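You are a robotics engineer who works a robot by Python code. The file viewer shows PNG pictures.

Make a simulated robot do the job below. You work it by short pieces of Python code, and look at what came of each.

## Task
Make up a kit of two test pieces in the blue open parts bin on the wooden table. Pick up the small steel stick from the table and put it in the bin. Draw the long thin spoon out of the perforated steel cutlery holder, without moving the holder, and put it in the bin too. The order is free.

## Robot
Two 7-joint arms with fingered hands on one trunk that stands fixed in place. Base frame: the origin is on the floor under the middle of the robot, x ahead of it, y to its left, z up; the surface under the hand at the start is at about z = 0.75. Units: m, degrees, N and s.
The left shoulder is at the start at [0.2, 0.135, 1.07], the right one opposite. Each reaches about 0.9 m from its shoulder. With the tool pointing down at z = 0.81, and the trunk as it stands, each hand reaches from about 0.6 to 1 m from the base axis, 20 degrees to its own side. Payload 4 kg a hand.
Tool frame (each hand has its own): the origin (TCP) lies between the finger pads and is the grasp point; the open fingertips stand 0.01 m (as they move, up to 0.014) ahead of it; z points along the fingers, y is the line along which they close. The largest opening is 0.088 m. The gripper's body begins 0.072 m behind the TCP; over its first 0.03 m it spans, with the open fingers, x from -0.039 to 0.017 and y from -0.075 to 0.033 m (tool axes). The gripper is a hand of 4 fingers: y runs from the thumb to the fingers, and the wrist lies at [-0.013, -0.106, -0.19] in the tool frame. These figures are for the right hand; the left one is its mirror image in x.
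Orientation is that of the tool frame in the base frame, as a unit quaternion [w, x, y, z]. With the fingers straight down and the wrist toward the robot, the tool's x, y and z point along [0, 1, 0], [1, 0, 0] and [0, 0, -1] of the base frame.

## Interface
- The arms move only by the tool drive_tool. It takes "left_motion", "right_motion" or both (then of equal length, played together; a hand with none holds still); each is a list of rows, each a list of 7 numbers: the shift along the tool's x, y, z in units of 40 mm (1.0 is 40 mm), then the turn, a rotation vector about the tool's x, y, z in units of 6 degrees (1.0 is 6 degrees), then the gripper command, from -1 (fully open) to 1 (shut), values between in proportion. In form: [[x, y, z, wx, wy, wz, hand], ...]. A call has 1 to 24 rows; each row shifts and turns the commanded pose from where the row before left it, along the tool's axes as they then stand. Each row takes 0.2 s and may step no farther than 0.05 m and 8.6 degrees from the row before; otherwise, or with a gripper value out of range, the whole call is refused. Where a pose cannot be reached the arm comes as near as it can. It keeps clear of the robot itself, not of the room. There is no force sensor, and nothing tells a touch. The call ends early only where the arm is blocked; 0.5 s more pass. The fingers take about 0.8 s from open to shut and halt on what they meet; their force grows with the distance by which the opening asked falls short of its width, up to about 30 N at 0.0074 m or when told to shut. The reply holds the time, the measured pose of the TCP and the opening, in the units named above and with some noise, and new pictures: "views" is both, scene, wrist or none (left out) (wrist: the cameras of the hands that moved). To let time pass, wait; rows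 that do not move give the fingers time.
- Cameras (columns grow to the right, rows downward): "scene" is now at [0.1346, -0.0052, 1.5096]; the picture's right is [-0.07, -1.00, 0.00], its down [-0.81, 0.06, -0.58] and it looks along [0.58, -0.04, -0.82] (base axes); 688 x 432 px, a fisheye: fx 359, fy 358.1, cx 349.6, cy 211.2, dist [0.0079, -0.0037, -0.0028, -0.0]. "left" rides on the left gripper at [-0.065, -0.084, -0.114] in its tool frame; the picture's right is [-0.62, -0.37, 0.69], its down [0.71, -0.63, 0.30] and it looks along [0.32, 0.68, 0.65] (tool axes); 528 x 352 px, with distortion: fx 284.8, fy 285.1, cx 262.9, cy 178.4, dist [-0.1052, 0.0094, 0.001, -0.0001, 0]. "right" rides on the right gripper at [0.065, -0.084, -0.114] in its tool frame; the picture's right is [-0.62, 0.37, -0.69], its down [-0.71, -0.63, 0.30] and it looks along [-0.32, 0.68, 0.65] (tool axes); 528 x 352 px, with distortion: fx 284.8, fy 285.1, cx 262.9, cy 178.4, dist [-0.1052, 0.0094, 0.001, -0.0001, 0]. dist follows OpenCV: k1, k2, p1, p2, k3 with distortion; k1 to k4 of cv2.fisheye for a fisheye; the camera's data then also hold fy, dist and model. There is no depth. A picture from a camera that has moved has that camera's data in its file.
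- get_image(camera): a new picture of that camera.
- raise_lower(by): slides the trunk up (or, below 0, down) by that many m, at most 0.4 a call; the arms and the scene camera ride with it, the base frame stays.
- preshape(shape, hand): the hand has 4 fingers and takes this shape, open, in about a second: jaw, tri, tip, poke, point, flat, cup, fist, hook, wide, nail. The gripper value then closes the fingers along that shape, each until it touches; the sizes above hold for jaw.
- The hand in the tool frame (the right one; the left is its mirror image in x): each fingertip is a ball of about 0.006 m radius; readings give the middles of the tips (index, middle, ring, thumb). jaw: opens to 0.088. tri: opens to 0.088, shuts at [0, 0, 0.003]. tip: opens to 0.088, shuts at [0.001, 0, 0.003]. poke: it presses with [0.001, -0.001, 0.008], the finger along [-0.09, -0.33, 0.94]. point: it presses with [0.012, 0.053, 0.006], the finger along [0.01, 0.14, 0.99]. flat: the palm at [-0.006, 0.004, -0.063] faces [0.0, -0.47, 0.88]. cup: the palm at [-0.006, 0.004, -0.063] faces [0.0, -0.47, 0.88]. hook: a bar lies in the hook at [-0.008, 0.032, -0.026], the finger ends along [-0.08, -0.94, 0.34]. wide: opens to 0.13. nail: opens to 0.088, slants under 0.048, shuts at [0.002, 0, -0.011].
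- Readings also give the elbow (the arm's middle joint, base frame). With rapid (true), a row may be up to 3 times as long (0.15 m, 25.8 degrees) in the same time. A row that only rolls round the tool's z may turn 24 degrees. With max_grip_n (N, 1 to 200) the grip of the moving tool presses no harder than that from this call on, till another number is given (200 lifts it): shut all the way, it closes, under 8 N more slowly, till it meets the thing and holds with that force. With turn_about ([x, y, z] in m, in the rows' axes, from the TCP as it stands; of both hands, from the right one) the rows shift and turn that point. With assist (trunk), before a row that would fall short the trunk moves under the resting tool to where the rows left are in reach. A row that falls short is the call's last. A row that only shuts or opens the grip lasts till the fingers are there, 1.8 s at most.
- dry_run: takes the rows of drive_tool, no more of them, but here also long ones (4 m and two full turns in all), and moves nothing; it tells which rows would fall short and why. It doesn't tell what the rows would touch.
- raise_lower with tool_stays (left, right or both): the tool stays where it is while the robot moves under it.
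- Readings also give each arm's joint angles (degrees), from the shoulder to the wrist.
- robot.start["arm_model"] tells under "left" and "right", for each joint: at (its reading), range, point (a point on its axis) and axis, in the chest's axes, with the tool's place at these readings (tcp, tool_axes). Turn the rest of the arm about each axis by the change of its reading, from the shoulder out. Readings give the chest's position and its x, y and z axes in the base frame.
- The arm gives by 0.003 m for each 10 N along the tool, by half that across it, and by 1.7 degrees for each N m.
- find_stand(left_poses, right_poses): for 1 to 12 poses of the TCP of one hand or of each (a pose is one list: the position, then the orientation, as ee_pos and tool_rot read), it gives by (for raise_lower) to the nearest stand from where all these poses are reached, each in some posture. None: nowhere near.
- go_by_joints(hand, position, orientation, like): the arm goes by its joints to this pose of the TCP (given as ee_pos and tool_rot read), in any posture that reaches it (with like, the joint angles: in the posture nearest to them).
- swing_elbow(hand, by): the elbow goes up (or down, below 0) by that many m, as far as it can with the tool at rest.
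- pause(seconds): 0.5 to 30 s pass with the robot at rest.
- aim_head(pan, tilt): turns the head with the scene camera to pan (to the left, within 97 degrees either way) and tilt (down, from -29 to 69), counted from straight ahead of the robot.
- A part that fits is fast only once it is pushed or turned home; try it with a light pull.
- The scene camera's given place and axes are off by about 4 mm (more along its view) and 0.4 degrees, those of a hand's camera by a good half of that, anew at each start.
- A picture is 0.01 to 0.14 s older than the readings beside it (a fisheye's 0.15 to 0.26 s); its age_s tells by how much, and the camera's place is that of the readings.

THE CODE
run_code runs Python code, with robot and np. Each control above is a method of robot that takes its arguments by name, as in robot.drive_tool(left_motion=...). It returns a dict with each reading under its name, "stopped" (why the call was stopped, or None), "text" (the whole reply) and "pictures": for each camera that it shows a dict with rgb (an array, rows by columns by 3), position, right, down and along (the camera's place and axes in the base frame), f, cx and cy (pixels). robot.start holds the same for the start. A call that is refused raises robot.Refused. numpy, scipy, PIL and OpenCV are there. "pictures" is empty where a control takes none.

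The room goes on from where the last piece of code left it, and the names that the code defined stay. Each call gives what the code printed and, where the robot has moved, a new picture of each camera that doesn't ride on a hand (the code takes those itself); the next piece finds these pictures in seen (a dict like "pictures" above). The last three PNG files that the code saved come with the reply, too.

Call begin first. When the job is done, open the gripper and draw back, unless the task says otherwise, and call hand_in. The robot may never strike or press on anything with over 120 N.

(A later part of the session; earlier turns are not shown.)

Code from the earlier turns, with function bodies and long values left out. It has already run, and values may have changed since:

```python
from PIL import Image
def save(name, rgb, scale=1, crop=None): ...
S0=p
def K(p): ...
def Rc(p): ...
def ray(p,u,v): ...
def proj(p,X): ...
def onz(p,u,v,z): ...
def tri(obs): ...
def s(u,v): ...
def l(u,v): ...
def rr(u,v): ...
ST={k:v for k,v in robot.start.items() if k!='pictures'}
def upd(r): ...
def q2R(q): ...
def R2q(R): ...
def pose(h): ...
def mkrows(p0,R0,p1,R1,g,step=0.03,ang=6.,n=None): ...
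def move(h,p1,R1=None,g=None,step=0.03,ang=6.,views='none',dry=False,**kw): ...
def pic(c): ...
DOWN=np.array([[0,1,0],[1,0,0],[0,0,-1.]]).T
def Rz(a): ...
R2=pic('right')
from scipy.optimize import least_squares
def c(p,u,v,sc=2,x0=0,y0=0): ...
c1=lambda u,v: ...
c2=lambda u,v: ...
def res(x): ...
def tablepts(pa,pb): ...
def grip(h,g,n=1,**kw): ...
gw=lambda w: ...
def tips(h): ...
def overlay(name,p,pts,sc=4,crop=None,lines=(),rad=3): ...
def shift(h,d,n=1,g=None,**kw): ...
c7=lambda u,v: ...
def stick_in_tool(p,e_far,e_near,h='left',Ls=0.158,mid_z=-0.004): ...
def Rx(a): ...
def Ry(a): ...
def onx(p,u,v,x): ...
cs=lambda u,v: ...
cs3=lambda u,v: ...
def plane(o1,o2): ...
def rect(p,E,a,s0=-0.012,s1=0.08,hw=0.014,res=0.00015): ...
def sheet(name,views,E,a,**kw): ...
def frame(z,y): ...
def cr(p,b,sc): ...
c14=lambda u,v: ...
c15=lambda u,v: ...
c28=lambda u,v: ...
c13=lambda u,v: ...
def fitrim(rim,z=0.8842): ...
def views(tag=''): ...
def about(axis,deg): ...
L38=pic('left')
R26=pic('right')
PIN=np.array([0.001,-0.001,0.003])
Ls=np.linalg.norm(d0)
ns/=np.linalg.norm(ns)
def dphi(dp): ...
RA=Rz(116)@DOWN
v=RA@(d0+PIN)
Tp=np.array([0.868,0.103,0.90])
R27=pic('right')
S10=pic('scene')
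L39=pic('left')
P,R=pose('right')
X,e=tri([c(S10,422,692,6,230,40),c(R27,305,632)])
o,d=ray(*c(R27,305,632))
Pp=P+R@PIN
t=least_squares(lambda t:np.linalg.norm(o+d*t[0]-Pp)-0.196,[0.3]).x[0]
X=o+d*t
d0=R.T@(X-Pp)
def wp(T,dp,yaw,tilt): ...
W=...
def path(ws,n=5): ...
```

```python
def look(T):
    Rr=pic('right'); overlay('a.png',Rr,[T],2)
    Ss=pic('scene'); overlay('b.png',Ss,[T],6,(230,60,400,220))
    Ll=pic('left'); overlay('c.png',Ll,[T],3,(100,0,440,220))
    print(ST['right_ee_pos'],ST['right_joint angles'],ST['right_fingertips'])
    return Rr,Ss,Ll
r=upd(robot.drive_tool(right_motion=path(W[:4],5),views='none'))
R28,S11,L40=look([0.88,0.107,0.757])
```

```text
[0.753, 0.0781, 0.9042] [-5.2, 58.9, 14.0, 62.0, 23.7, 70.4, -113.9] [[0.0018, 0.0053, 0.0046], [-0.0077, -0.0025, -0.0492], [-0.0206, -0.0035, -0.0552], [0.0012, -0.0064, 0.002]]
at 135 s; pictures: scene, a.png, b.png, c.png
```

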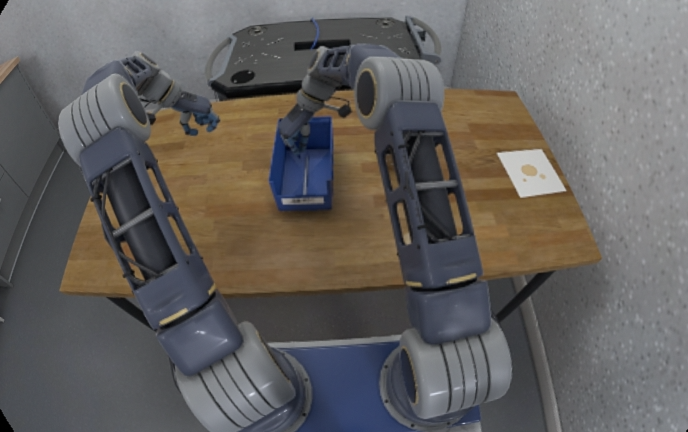

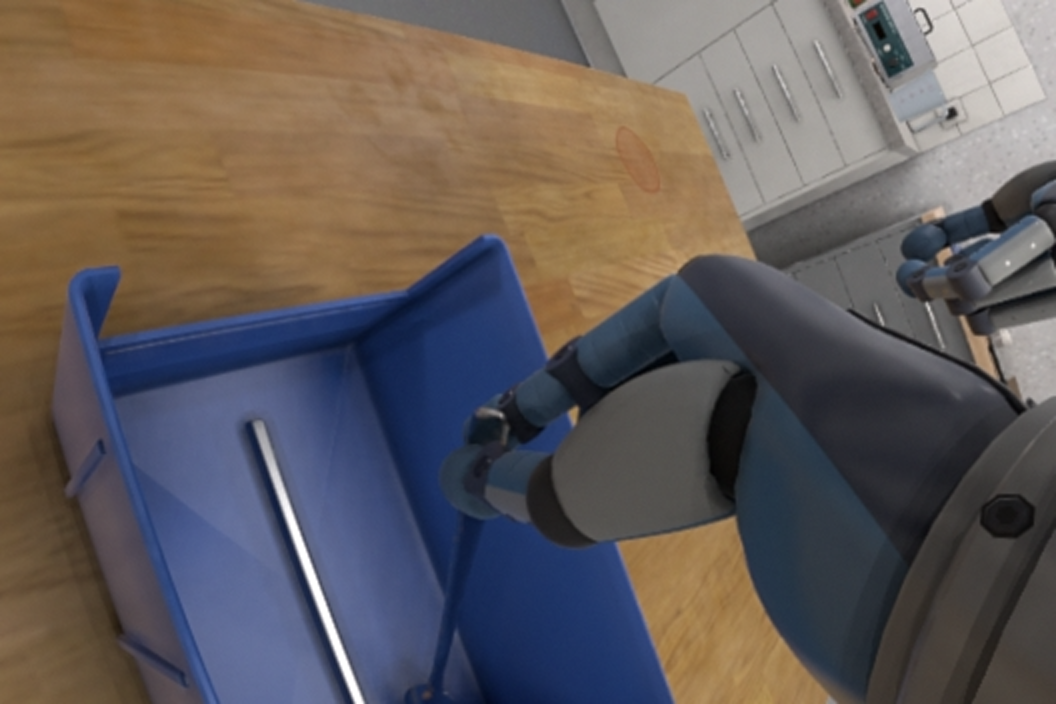

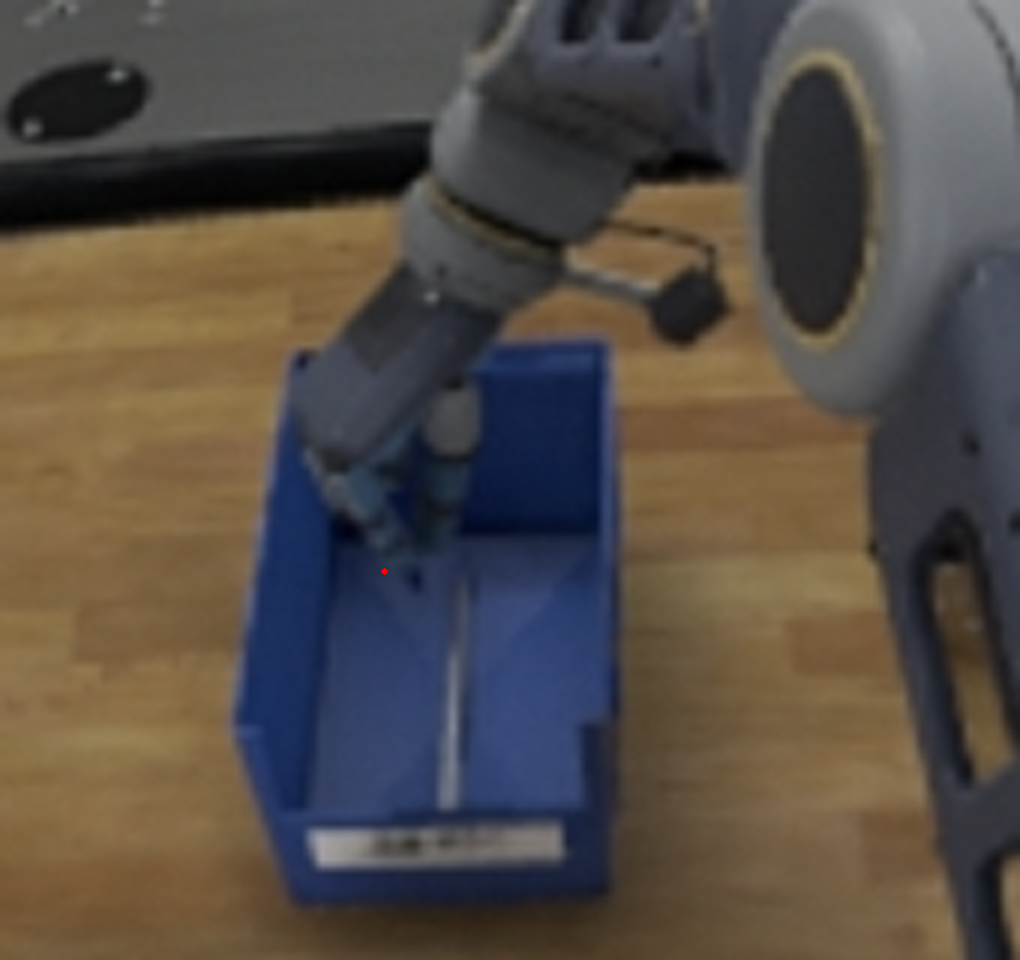

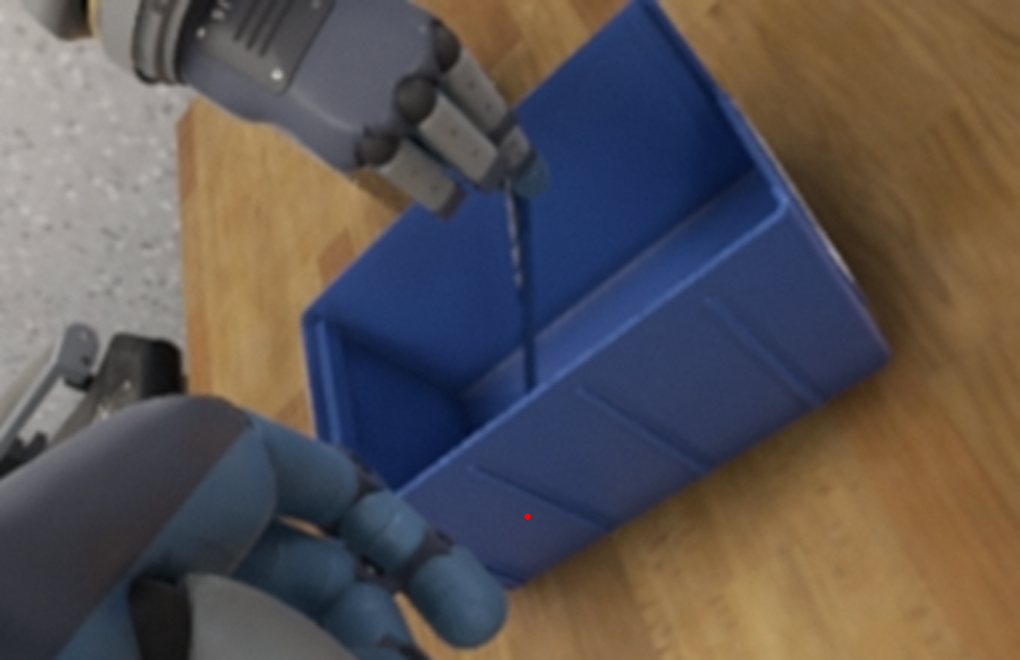

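```python
print('tip by scene',onz(*c(S11,418,590,6,230,60),0.757),'stick far by scene',onz(*c(S11,464,557,6,230,60),0.757))
W[4]=(W[4][0]+[0.002,0,0],W[4][1]); W[5]=(W[5][0]+[0.003,-0.001,0],W[5][1])
r=upd(robot.drive_tool(right_motion=path(W[4:6],6),views='none'))
R29,S12,L41=look([0.885,0.112,0.757])
Image.fromarray(np.hstack([cr(p,(205,185,285,275),5) for p in (R27,R28,R29)])).save('c.png')
```

```text
tip by scene [0.8654 0.0897 0.757 ] stick far by scene [0.8861 0.0674 0.757 ]
[0.7227, 0.0586, 0.8488] [-5.2, 57.2, 13.0, 75.2, 21.4, 58.3, -117.8] [[0.0005, 0.005, 0.0041], [-0.0077, -0.0025, -0.0492], [-0.0206, -0.0035, -0.0552], [0.0008, -0.0061, 0.0029]]
at 138 s; pictures: scene, a.png, b.png, c.png
```

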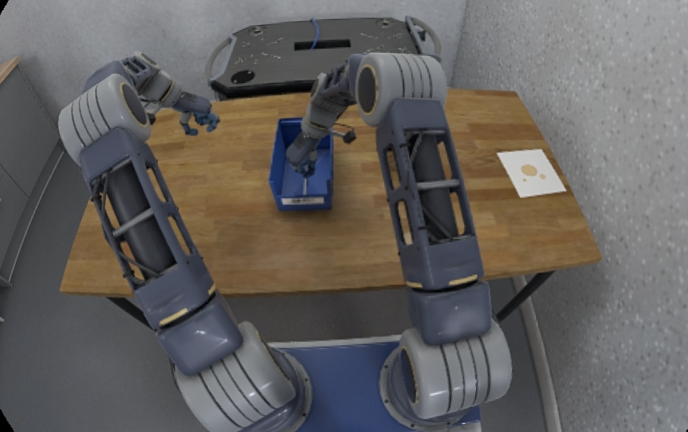

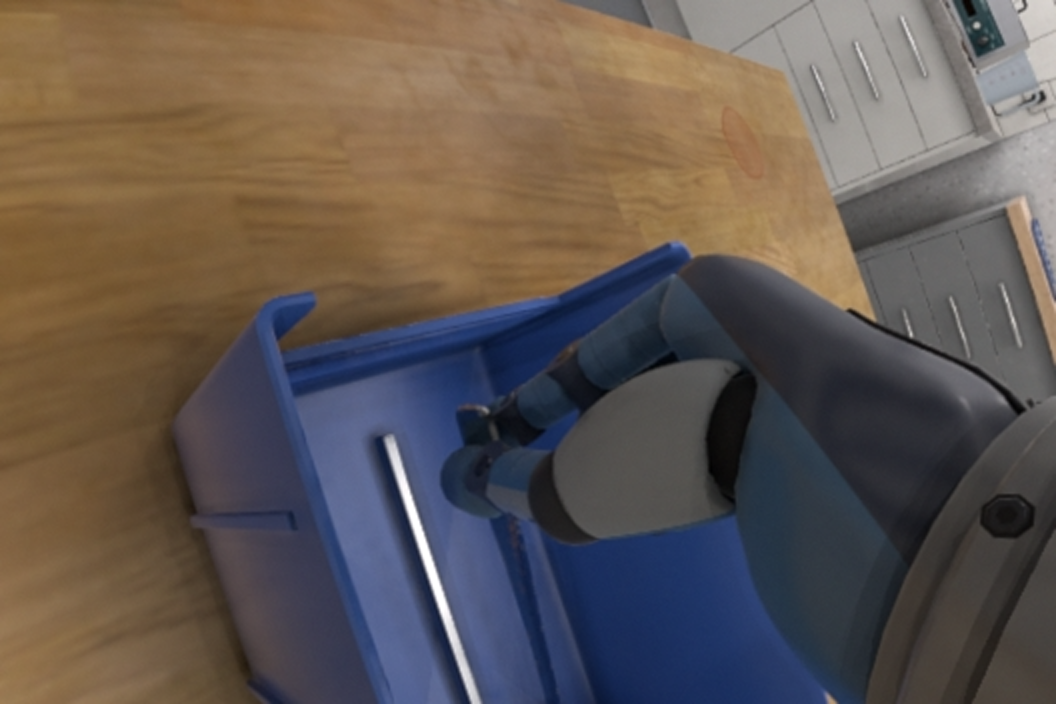

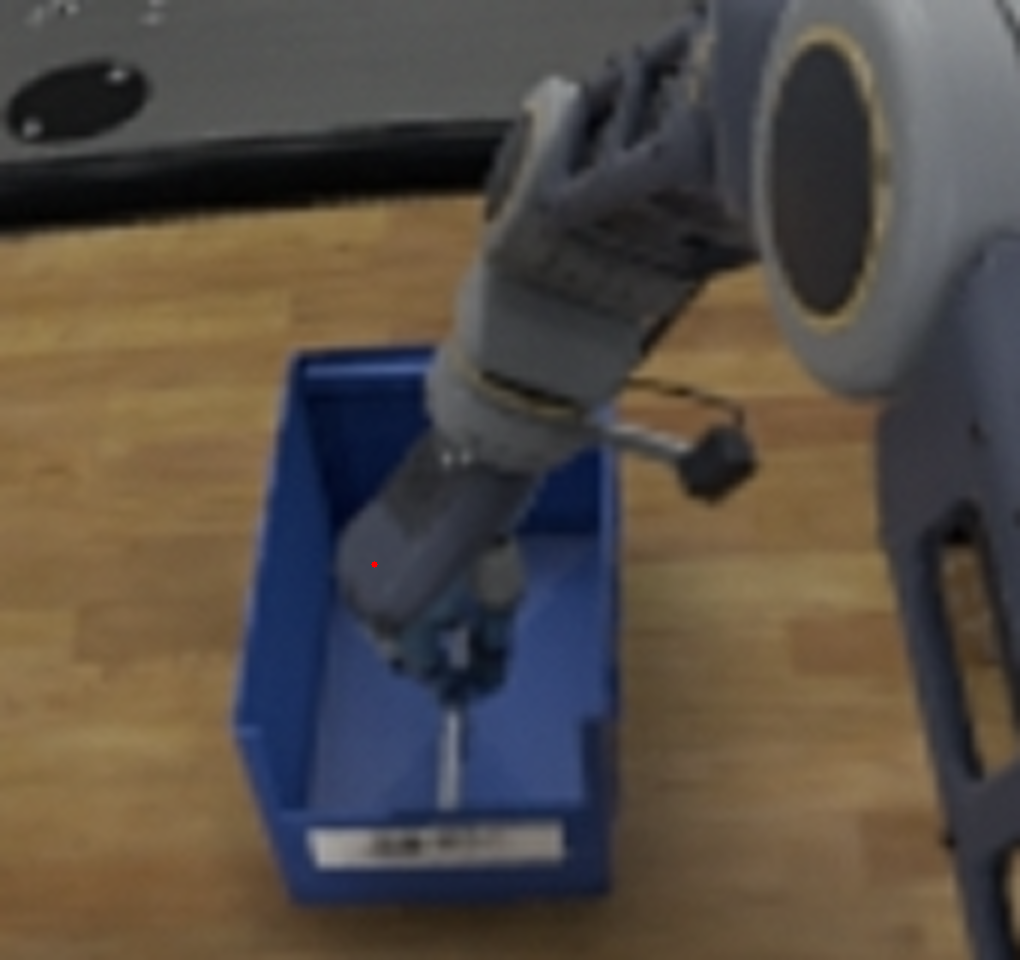

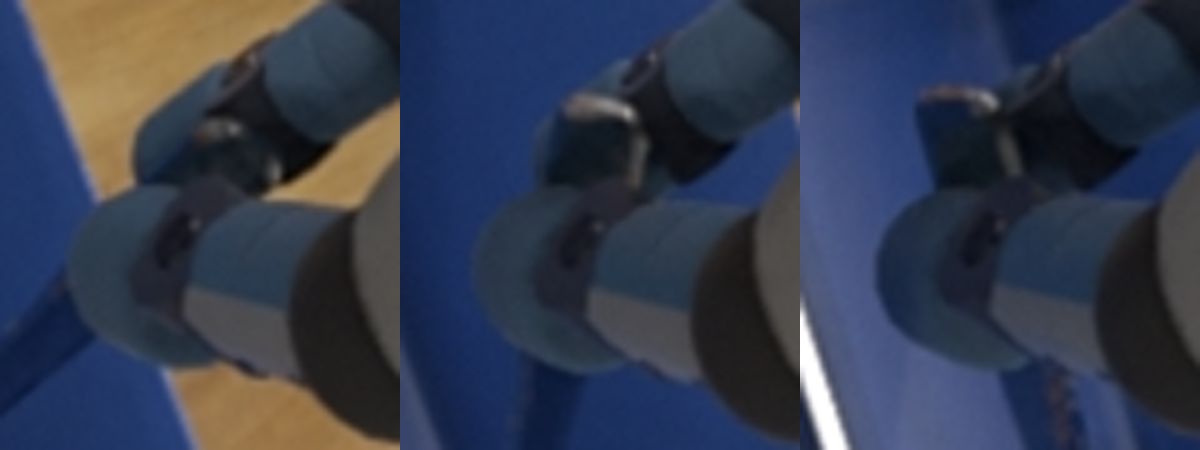

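```python
P,R=pose('right'); Pp=P+R@PIN
o,nn=plane(c(R29,512,530),c(R29,549,700))
for Lx in (0.188,0.195):
    f=least_squares(lambda x:[(np.array([x[0],x[1],0.76])-o)@nn,np.linalg.norm(np.array([x[0],x[1],0.76])-Pp)-Lx],[0.88,0.1]); print('handle line meets floor',Lx,f.x)
for nm,uv,z in [('floor front R',(299,397),0.756),('floor front L',(477,347),0.756),('ledge',(292,376),0.81),('ledge',(420,338),0.81),('wall top',(285,353),0.815),('wall top',(555,297),0.815),('lip',(314,300),0.876),('FR top',(268,312),0.876),('rim in',(340,560),0.876),('rim in',(392,700),0.876)]:
    print(nm,onz(*c(R29,*uv),z))
print('wall top L tri',tri([c(R29,557,296),c(R28,407,290),c(R27,281,254)]))
print('lip tri',tri([c(R29,314,297),c(R28,119,269)]))
for ang in (12,16):
    Rf=Rz(118)@DOWN@Rx(ang)
    for nm,v in [('cam',[0.065,-0.084,-0.114]),('flange',[-0.013,-0.096,-0.11]),('thumbbase',[0.01,-0.045,-0.06]),('palm',[0,-0.065,-0.085]),('MCP',[0.012,0.035,-0.07]),('PIP',[0.01,0.03,-0.035])]:
        print(ang,nm,np.array([0.714,0.048,0.785])+Rf@np.array(v))
```

```text
handle line meets floor 0.188 [0.884  0.0999]
handle line meets floor 0.195 [0.8925 0.0984]
floor front R [0.6817 0.05   0.756 ]
floor front L [0.6844 0.1405 0.756 ]
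ledge [0.6789 0.0296 0.81  ]
ledge [0.6784 0.0755 0.81  ]
wall top [0.6726 0.028  0.815 ]
wall top [0.6777 0.1406 0.815 ]
lip [0.6736 0.0129 0.876 ]
FR top [0.6741 0.0041 0.876 ]
rim in [0.7178 0.0013 0.876 ]
rim in [0.7437 0.0007 0.876 ]
wall top L tri (array([0.6787, 0.1409, 0.8154]), [0.0011, 0.0008, 0.0013])
lip tri (array([0.6727, 0.0143, 0.8725]), [0.0005, 0.0005])
12 cam [ 0.6841 -0.0341  0.914 ]
12 flange [ 0.7588 -0.0086  0.9126]
12 thumbbase [0.72   0.0155 0.853 ]
12 palm [0.7356 0.0075 0.8817]
12 MCP [0.6805 0.0854 0.8462]
12 PIP [0.688  0.0756 0.813 ]
16 cam [ 0.6798 -0.0261  0.9177]
16 flange [ 0.7546 -0.0006  0.9172]
16 thumbbase [0.7177 0.0197 0.8551]
16 palm [0.7323 0.0135 0.8846]
16 MCP [0.6786 0.0891 0.8426]
16 PIP [0.6871 0.0773 0.8104]
at 138 s; pictures: none, as the robot has not moved
```

```python
W2=[(np.array([0.714,0.051,0.822]),Rz(118)@DOWN@Rx(12)),(np.array([0.710,0.046,0.797]),Rz(118)@DOWN@Rx(16))]
r=upd(robot.drive_tool(right_motion=path(W2,6),views='none'))
R30,S13,L42=look([0.885,0.10,0.757])
```

```text
[0.7103, 0.0485, 0.7995] [-9.4, 58.0, 9.1, 81.7, 17.1, 46.7, -116.1] [[0.001, 0.0041, 0.0031], [-0.0067, -0.0018, -0.0492], [-0.0206, -0.0035, -0.0552], [0.0009, -0.0067, 0.0023]]
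at 140 s; pictures: scene, a.png, b.png, c.png
```

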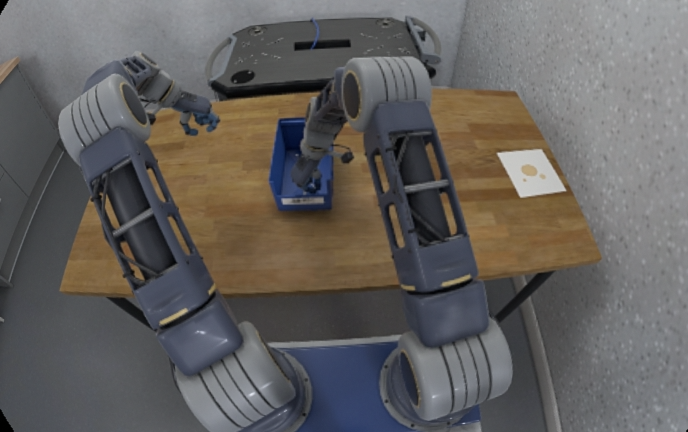

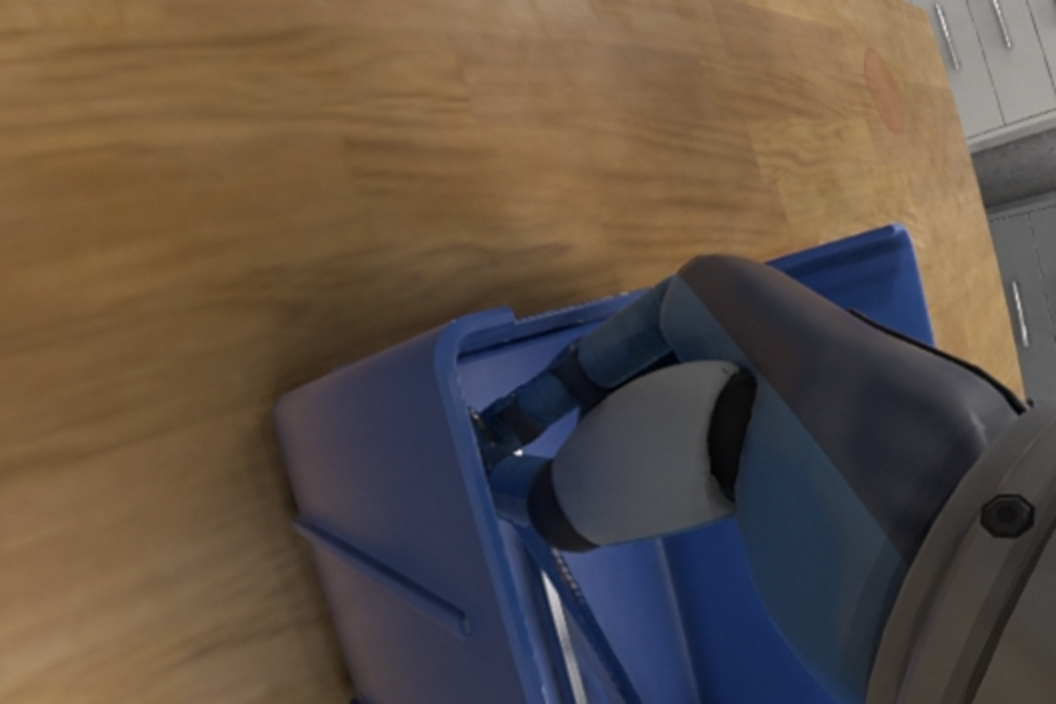

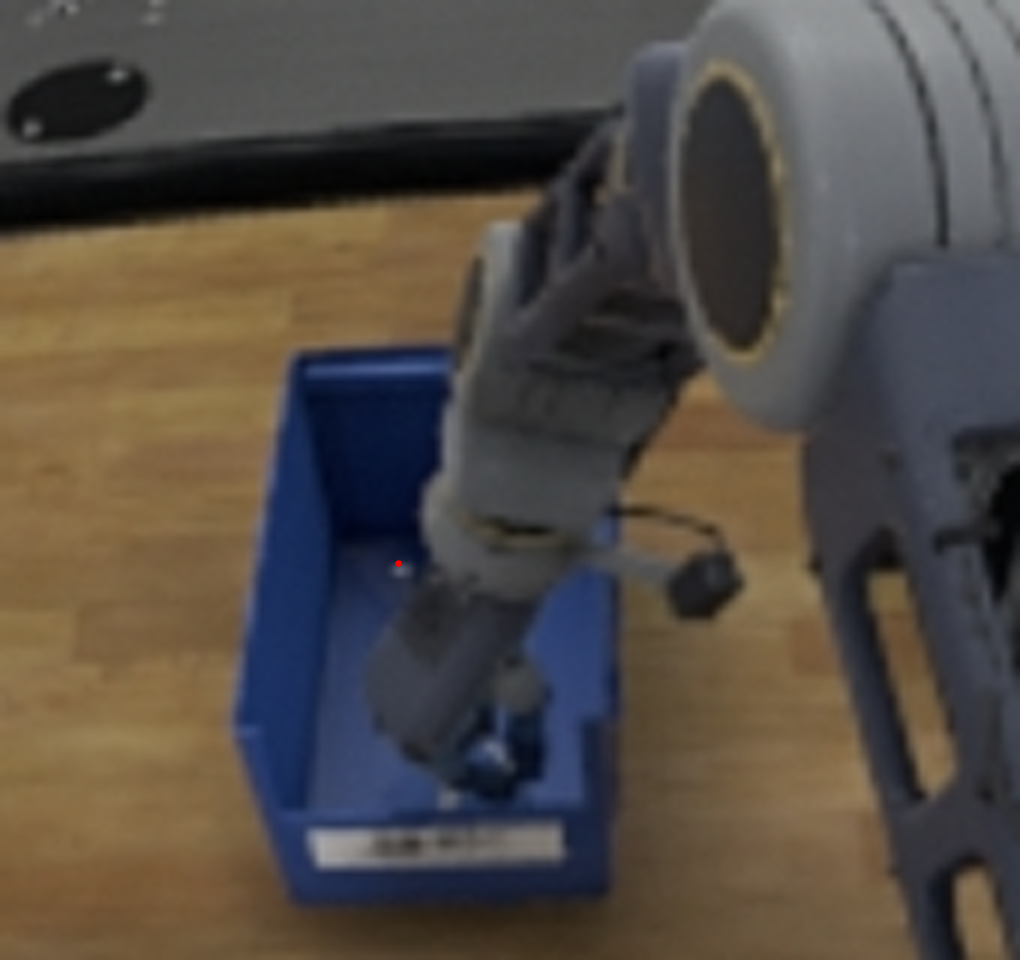

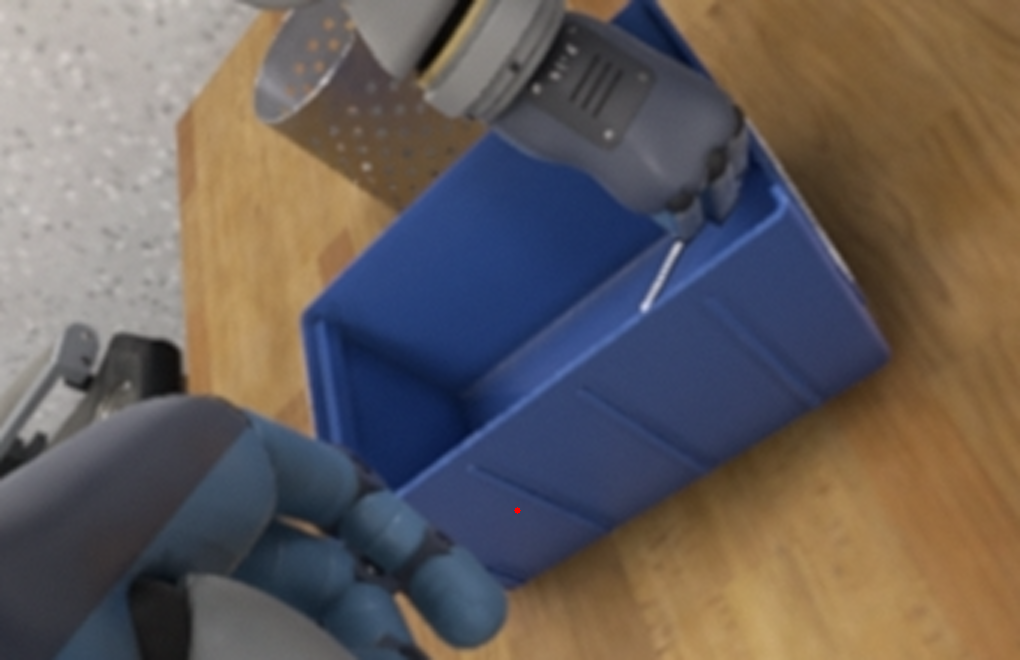

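```python
shift('right',[0.0015,-0.001,-0.02],6)
R31,S14,L43=look([0.885,0.10,0.757])
```

```text
right at [0.711, 0.0457, 0.7786] [0.035, -0.241, 0.96, -0.137] w 0.0
[0.711, 0.0457, 0.7786] [-9.0, 60.6, 9.3, 80.6, 16.9, 45.4, -116.8] [[0.001, 0.0041, 0.0031], [-0.0067, -0.0018, -0.0492], [-0.0206, -0.0035, -0.0552], [0.0009, -0.0067, 0.0023]]
at 142 s; pictures: scene, a.png, b.png, c.png
```

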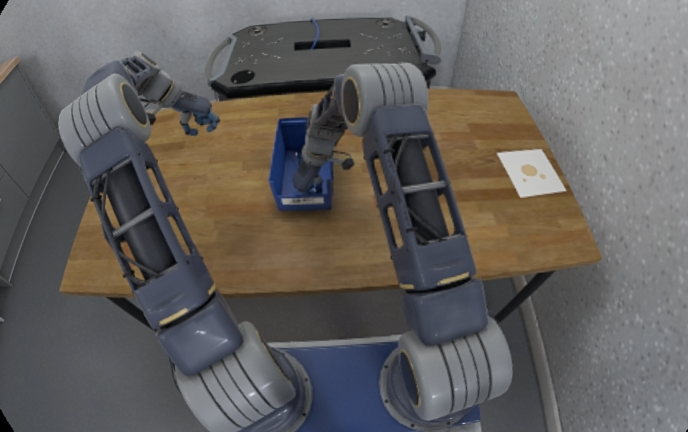

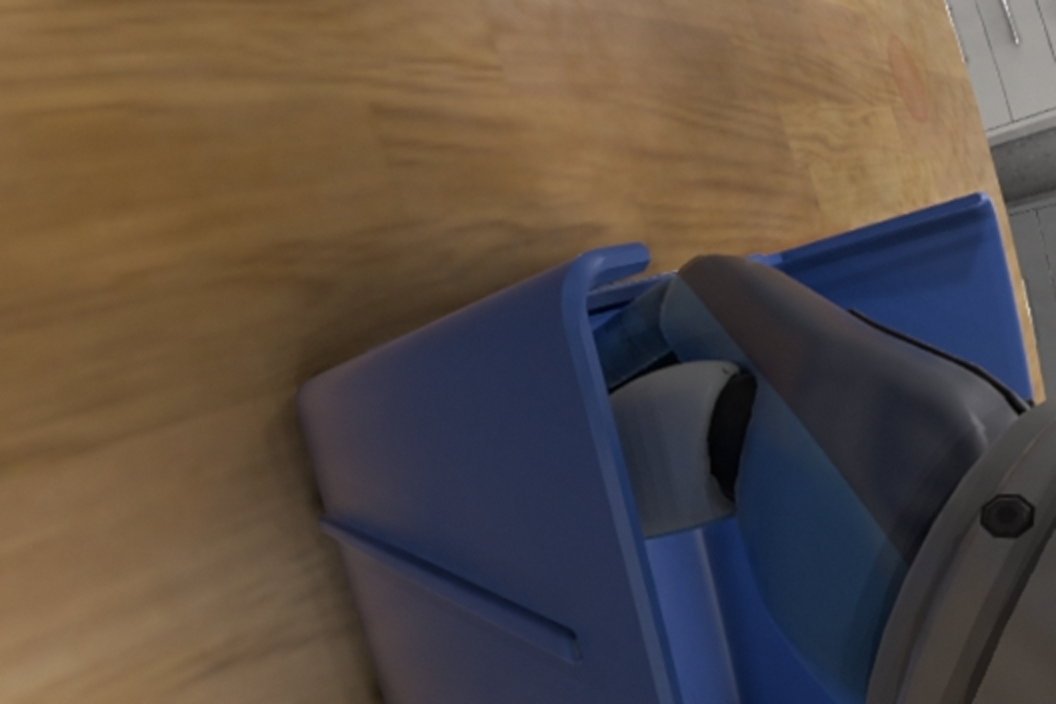

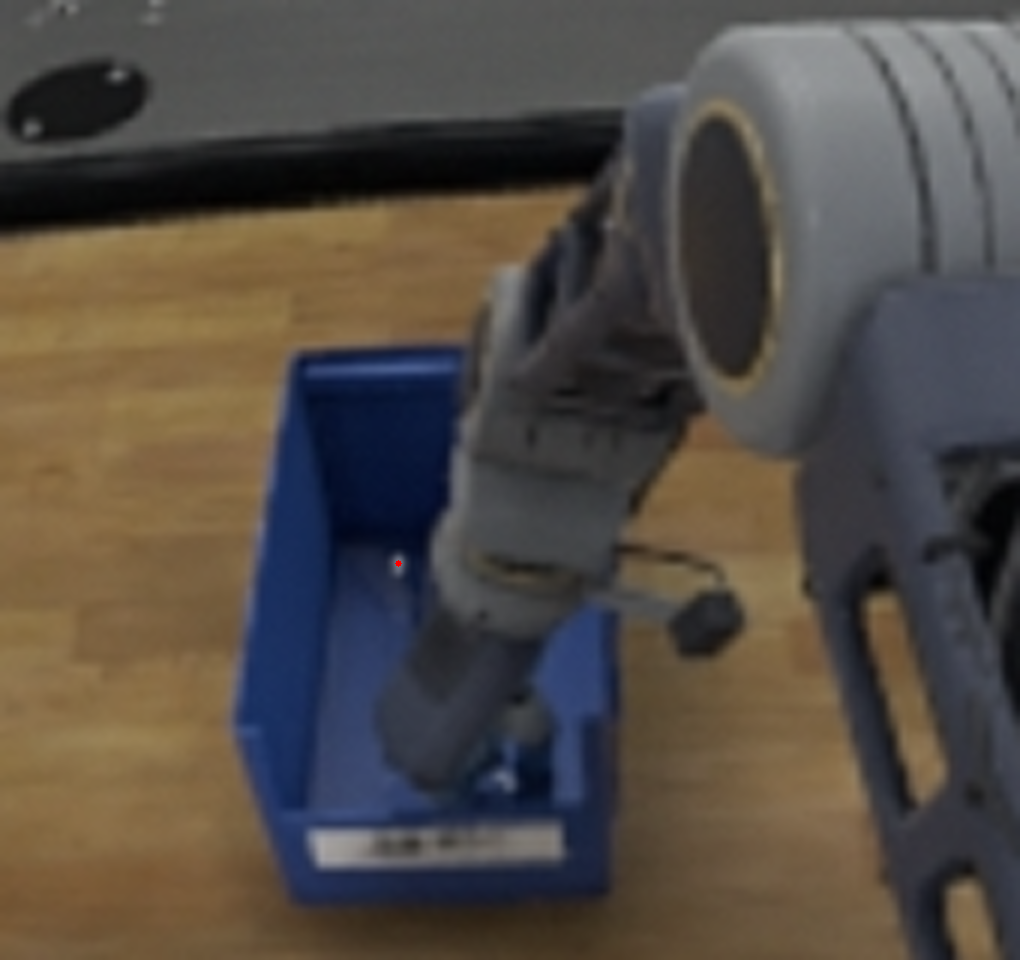

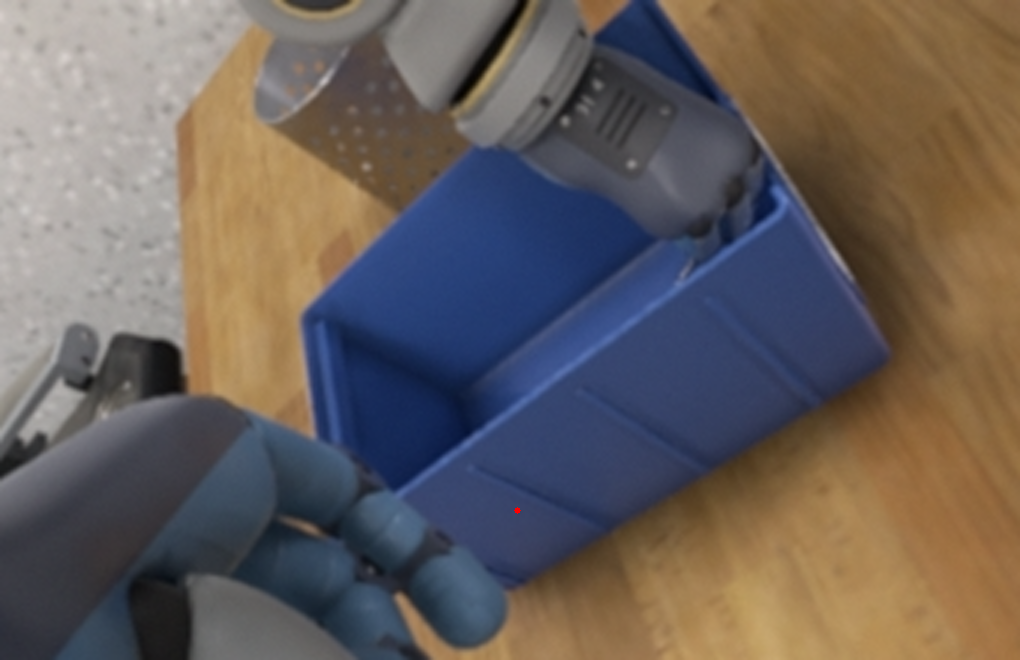

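```python
grip('right',gw(0.015),4)
shift('right',[0.002,0.002,0.05],7)
R32=pic('right'); save('a.png',R32['rgb'],2)
```

```text
right g 0.659 w 0.016 [[-0.0001, 0.0145, 0.0033], [-0.0068, -0.0037, -0.0396], [-0.0216, -0.0068, -0.0472], [0.0005, -0.0142, 0.002]] [0.7119, 0.0461, 0.7792]
right at [0.7145, 0.0469, 0.827] [0.036, -0.242, 0.96, -0.137] w 0.0155
at 146 s; pictures: scene, a.png
```

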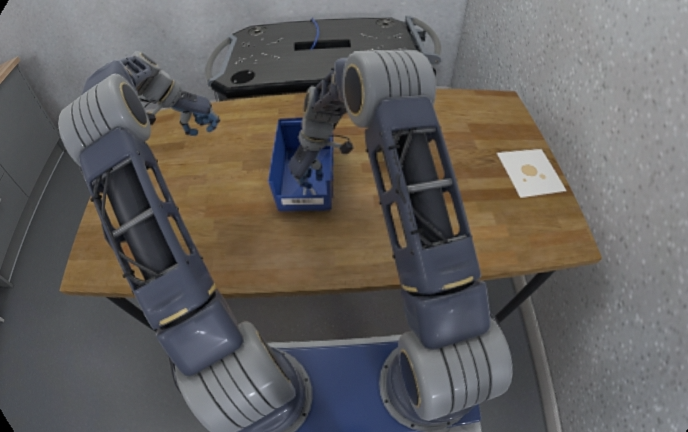

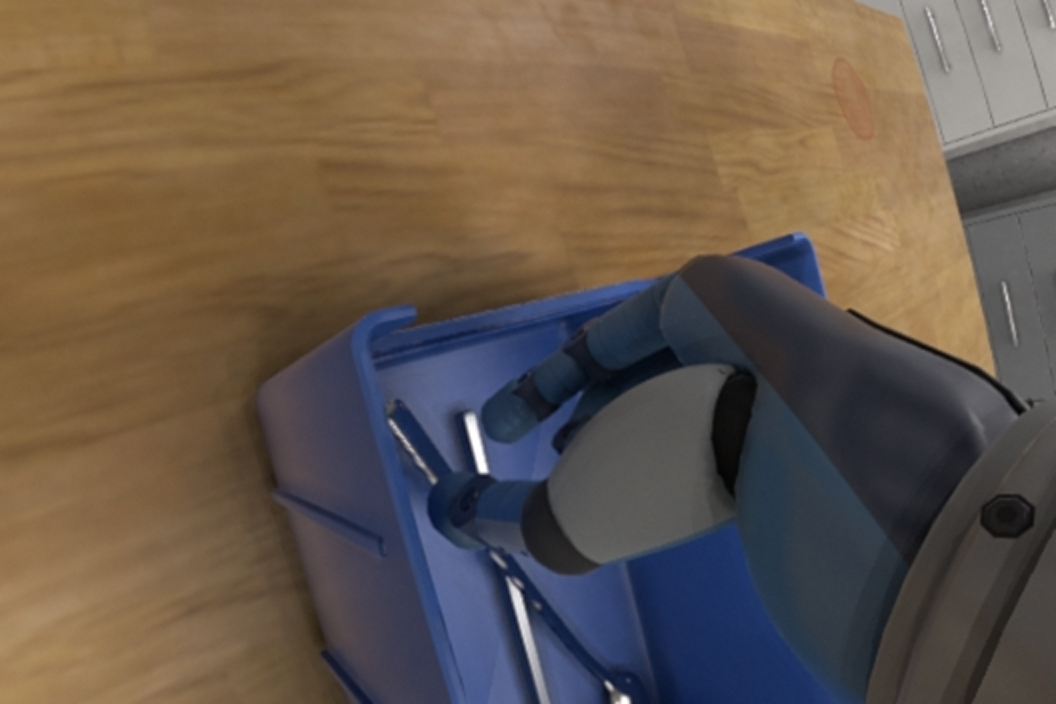

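```python
shift('right',[0.01,0.005,0.13],8)
move('right',[0.80,0.02,1.0],Rz(70)@DOWN@Rx(12),ang=5)
R33=pic('right'); save('a.png',R33['rgb'],2)
move('right',[0.80,-0.24,1.03],DOWN,ang=6)
R34=pic('right'); 
Image.fromarray(np.hstack([cr(p,(50,130,210,300),4) for p in (R2,R34)])).save('b.png')
```

```text
right at [0.7234, 0.054, 0.9593] [0.035, -0.242, 0.96, -0.137] w 0.0155
right at [0.7996 0.0178 0.999 ] err [-0.0004 -0.0022 -0.001 ] rot err 0.4 w 0.0155
right at [ 0.7979 -0.2382  1.0309] err [-0.0021  0.0018  0.0009] rot err 0.4 w 0.0155
at 153 s; pictures: scene, a.png, b.png
```

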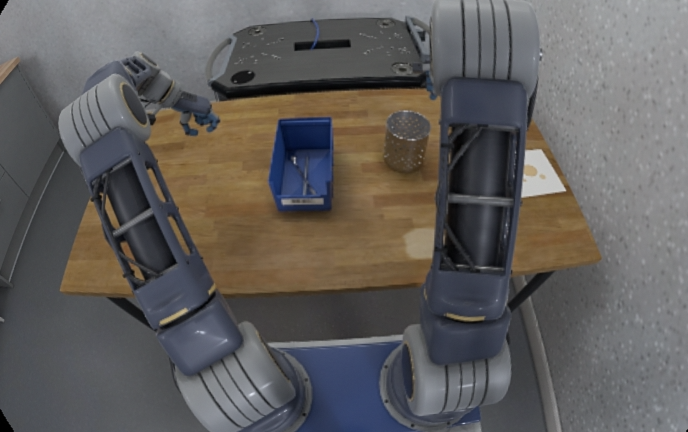

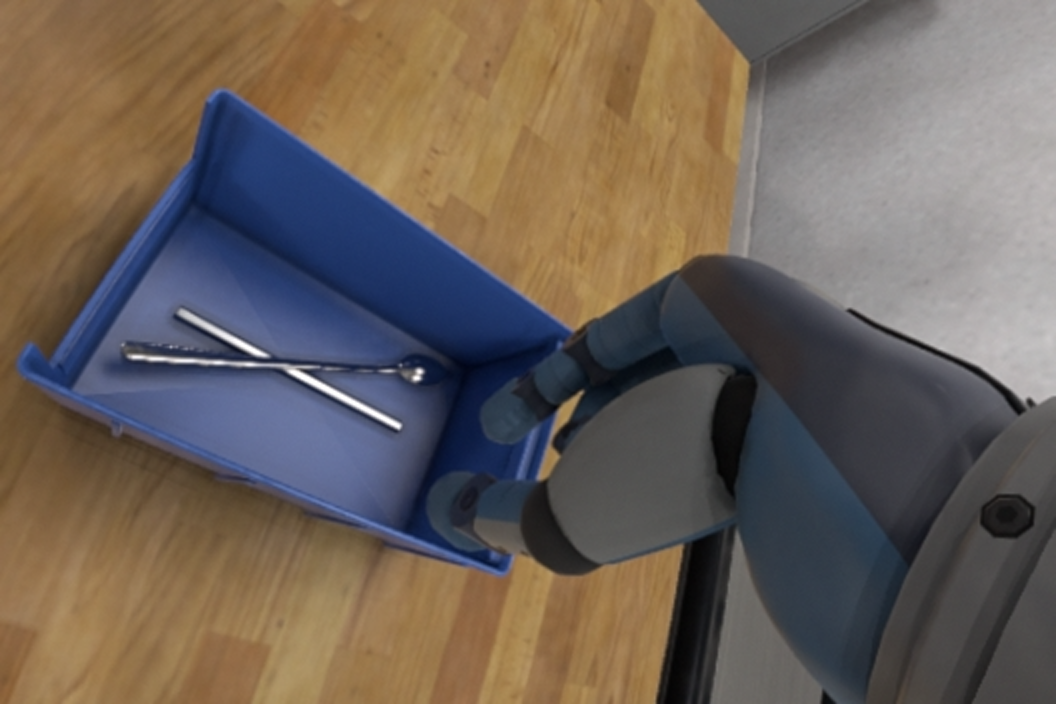

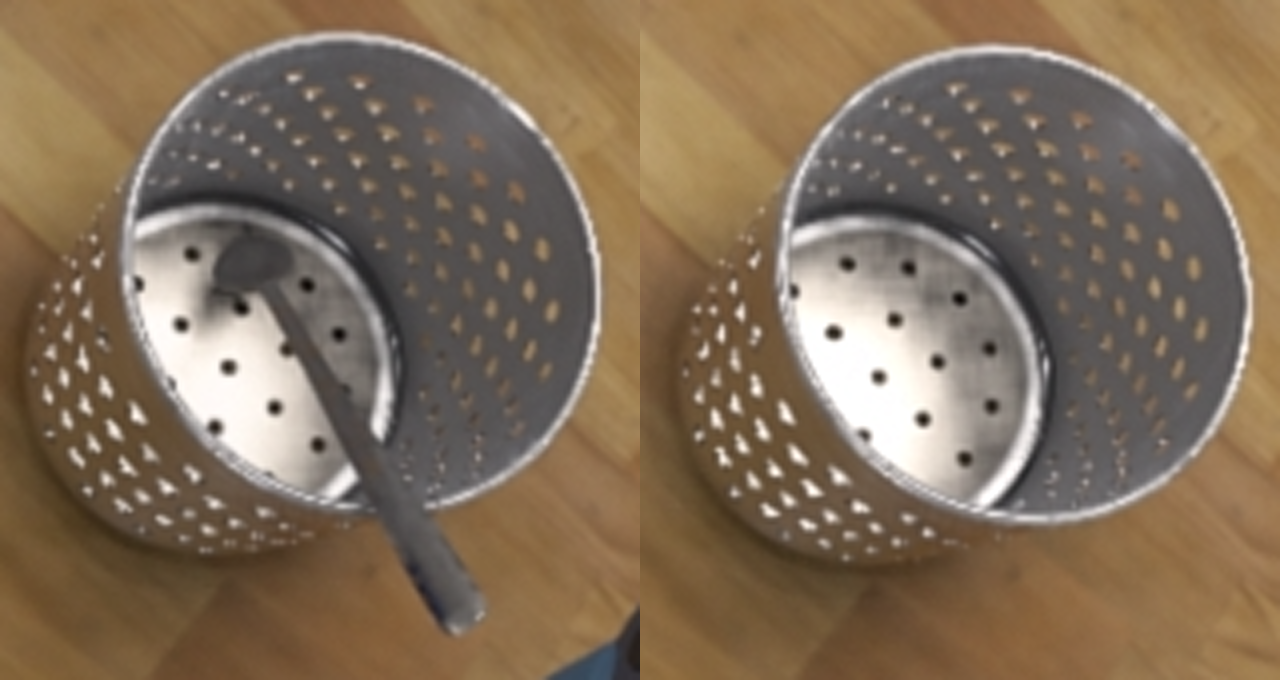

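```python
c34=lambda u,v:c(R34,u-640,v,4,50,130)
print('holder now',fitrim([c34(1000,48),c34(783,270),c34(1247,300),c34(1040,521),c34(1170,125),c34(830,130),c34(1190,455),c34(830,410)]),'start [0.851 -0.2066]')
move('right',[0.60,-0.28,1.07],DOWN,g=-1.0,max_grip_n=200)
move('left',[0.60,0.28,1.10],Rz(-20)@DOWN,g=-1.0,max_grip_n=200)
r=upd(robot.pause(seconds=2)); print(r['left_grip_width'],r['right_grip_width'])
S15=pic('scene')
Image.fromarray(np.hstack([cr(p,(240,90,460,300),3) for p in (S0,S15)])).save('a.png')
```

```text
holder now [ 0.8484 -0.2095  0.0585] start [0.851 -0.2066]
right at [ 0.6029 -0.2811  1.0657] err [ 0.0029 -0.0011 -0.0043] rot err 0.4 w 0.0878
left at [0.6   0.282 1.099] err [ 0.     0.002 -0.001] rot err 0.4 w 0.076
0.076 0.0878
at 161 s; pictures: scene, a.png
```

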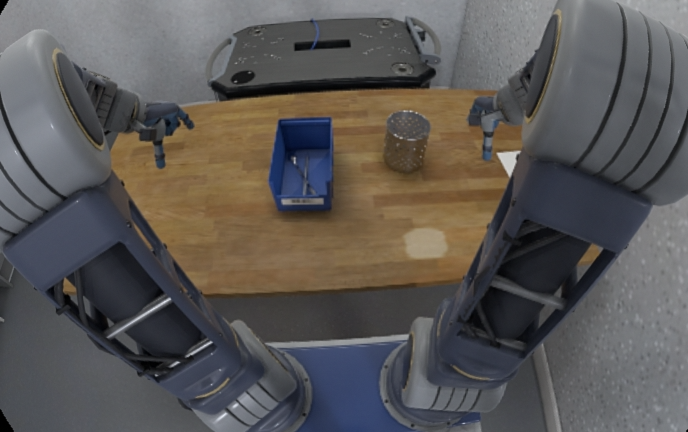

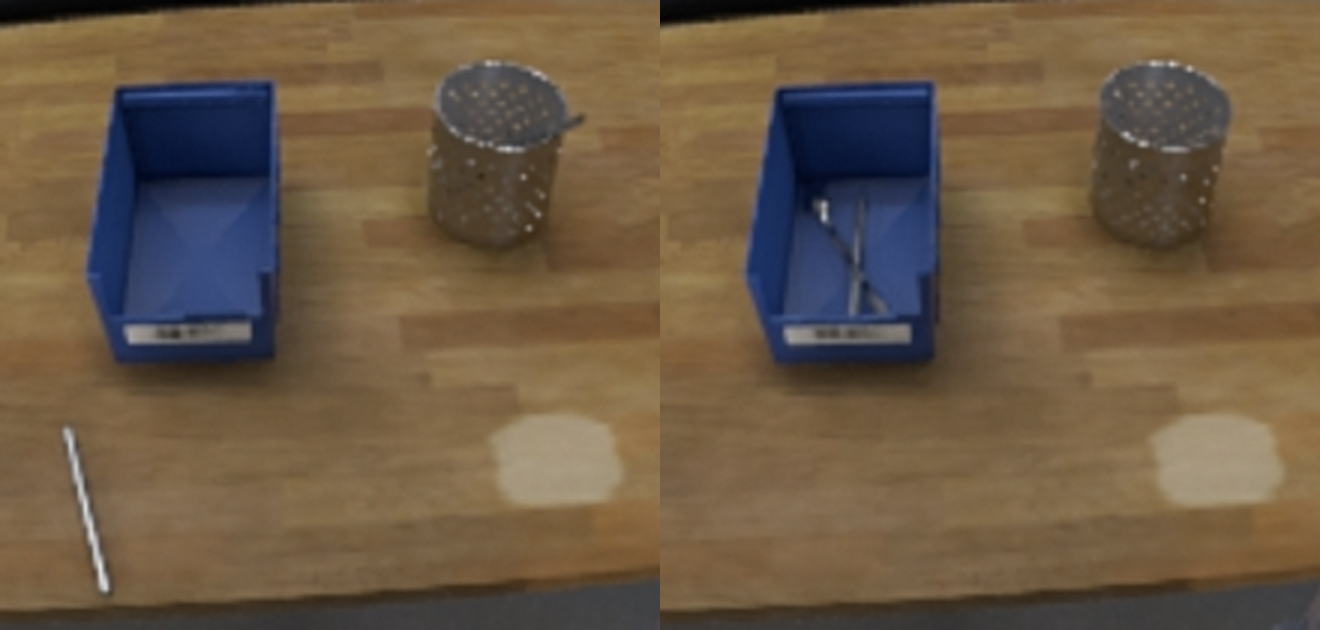

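Request:
hand_in()

```text
Handed in.
```

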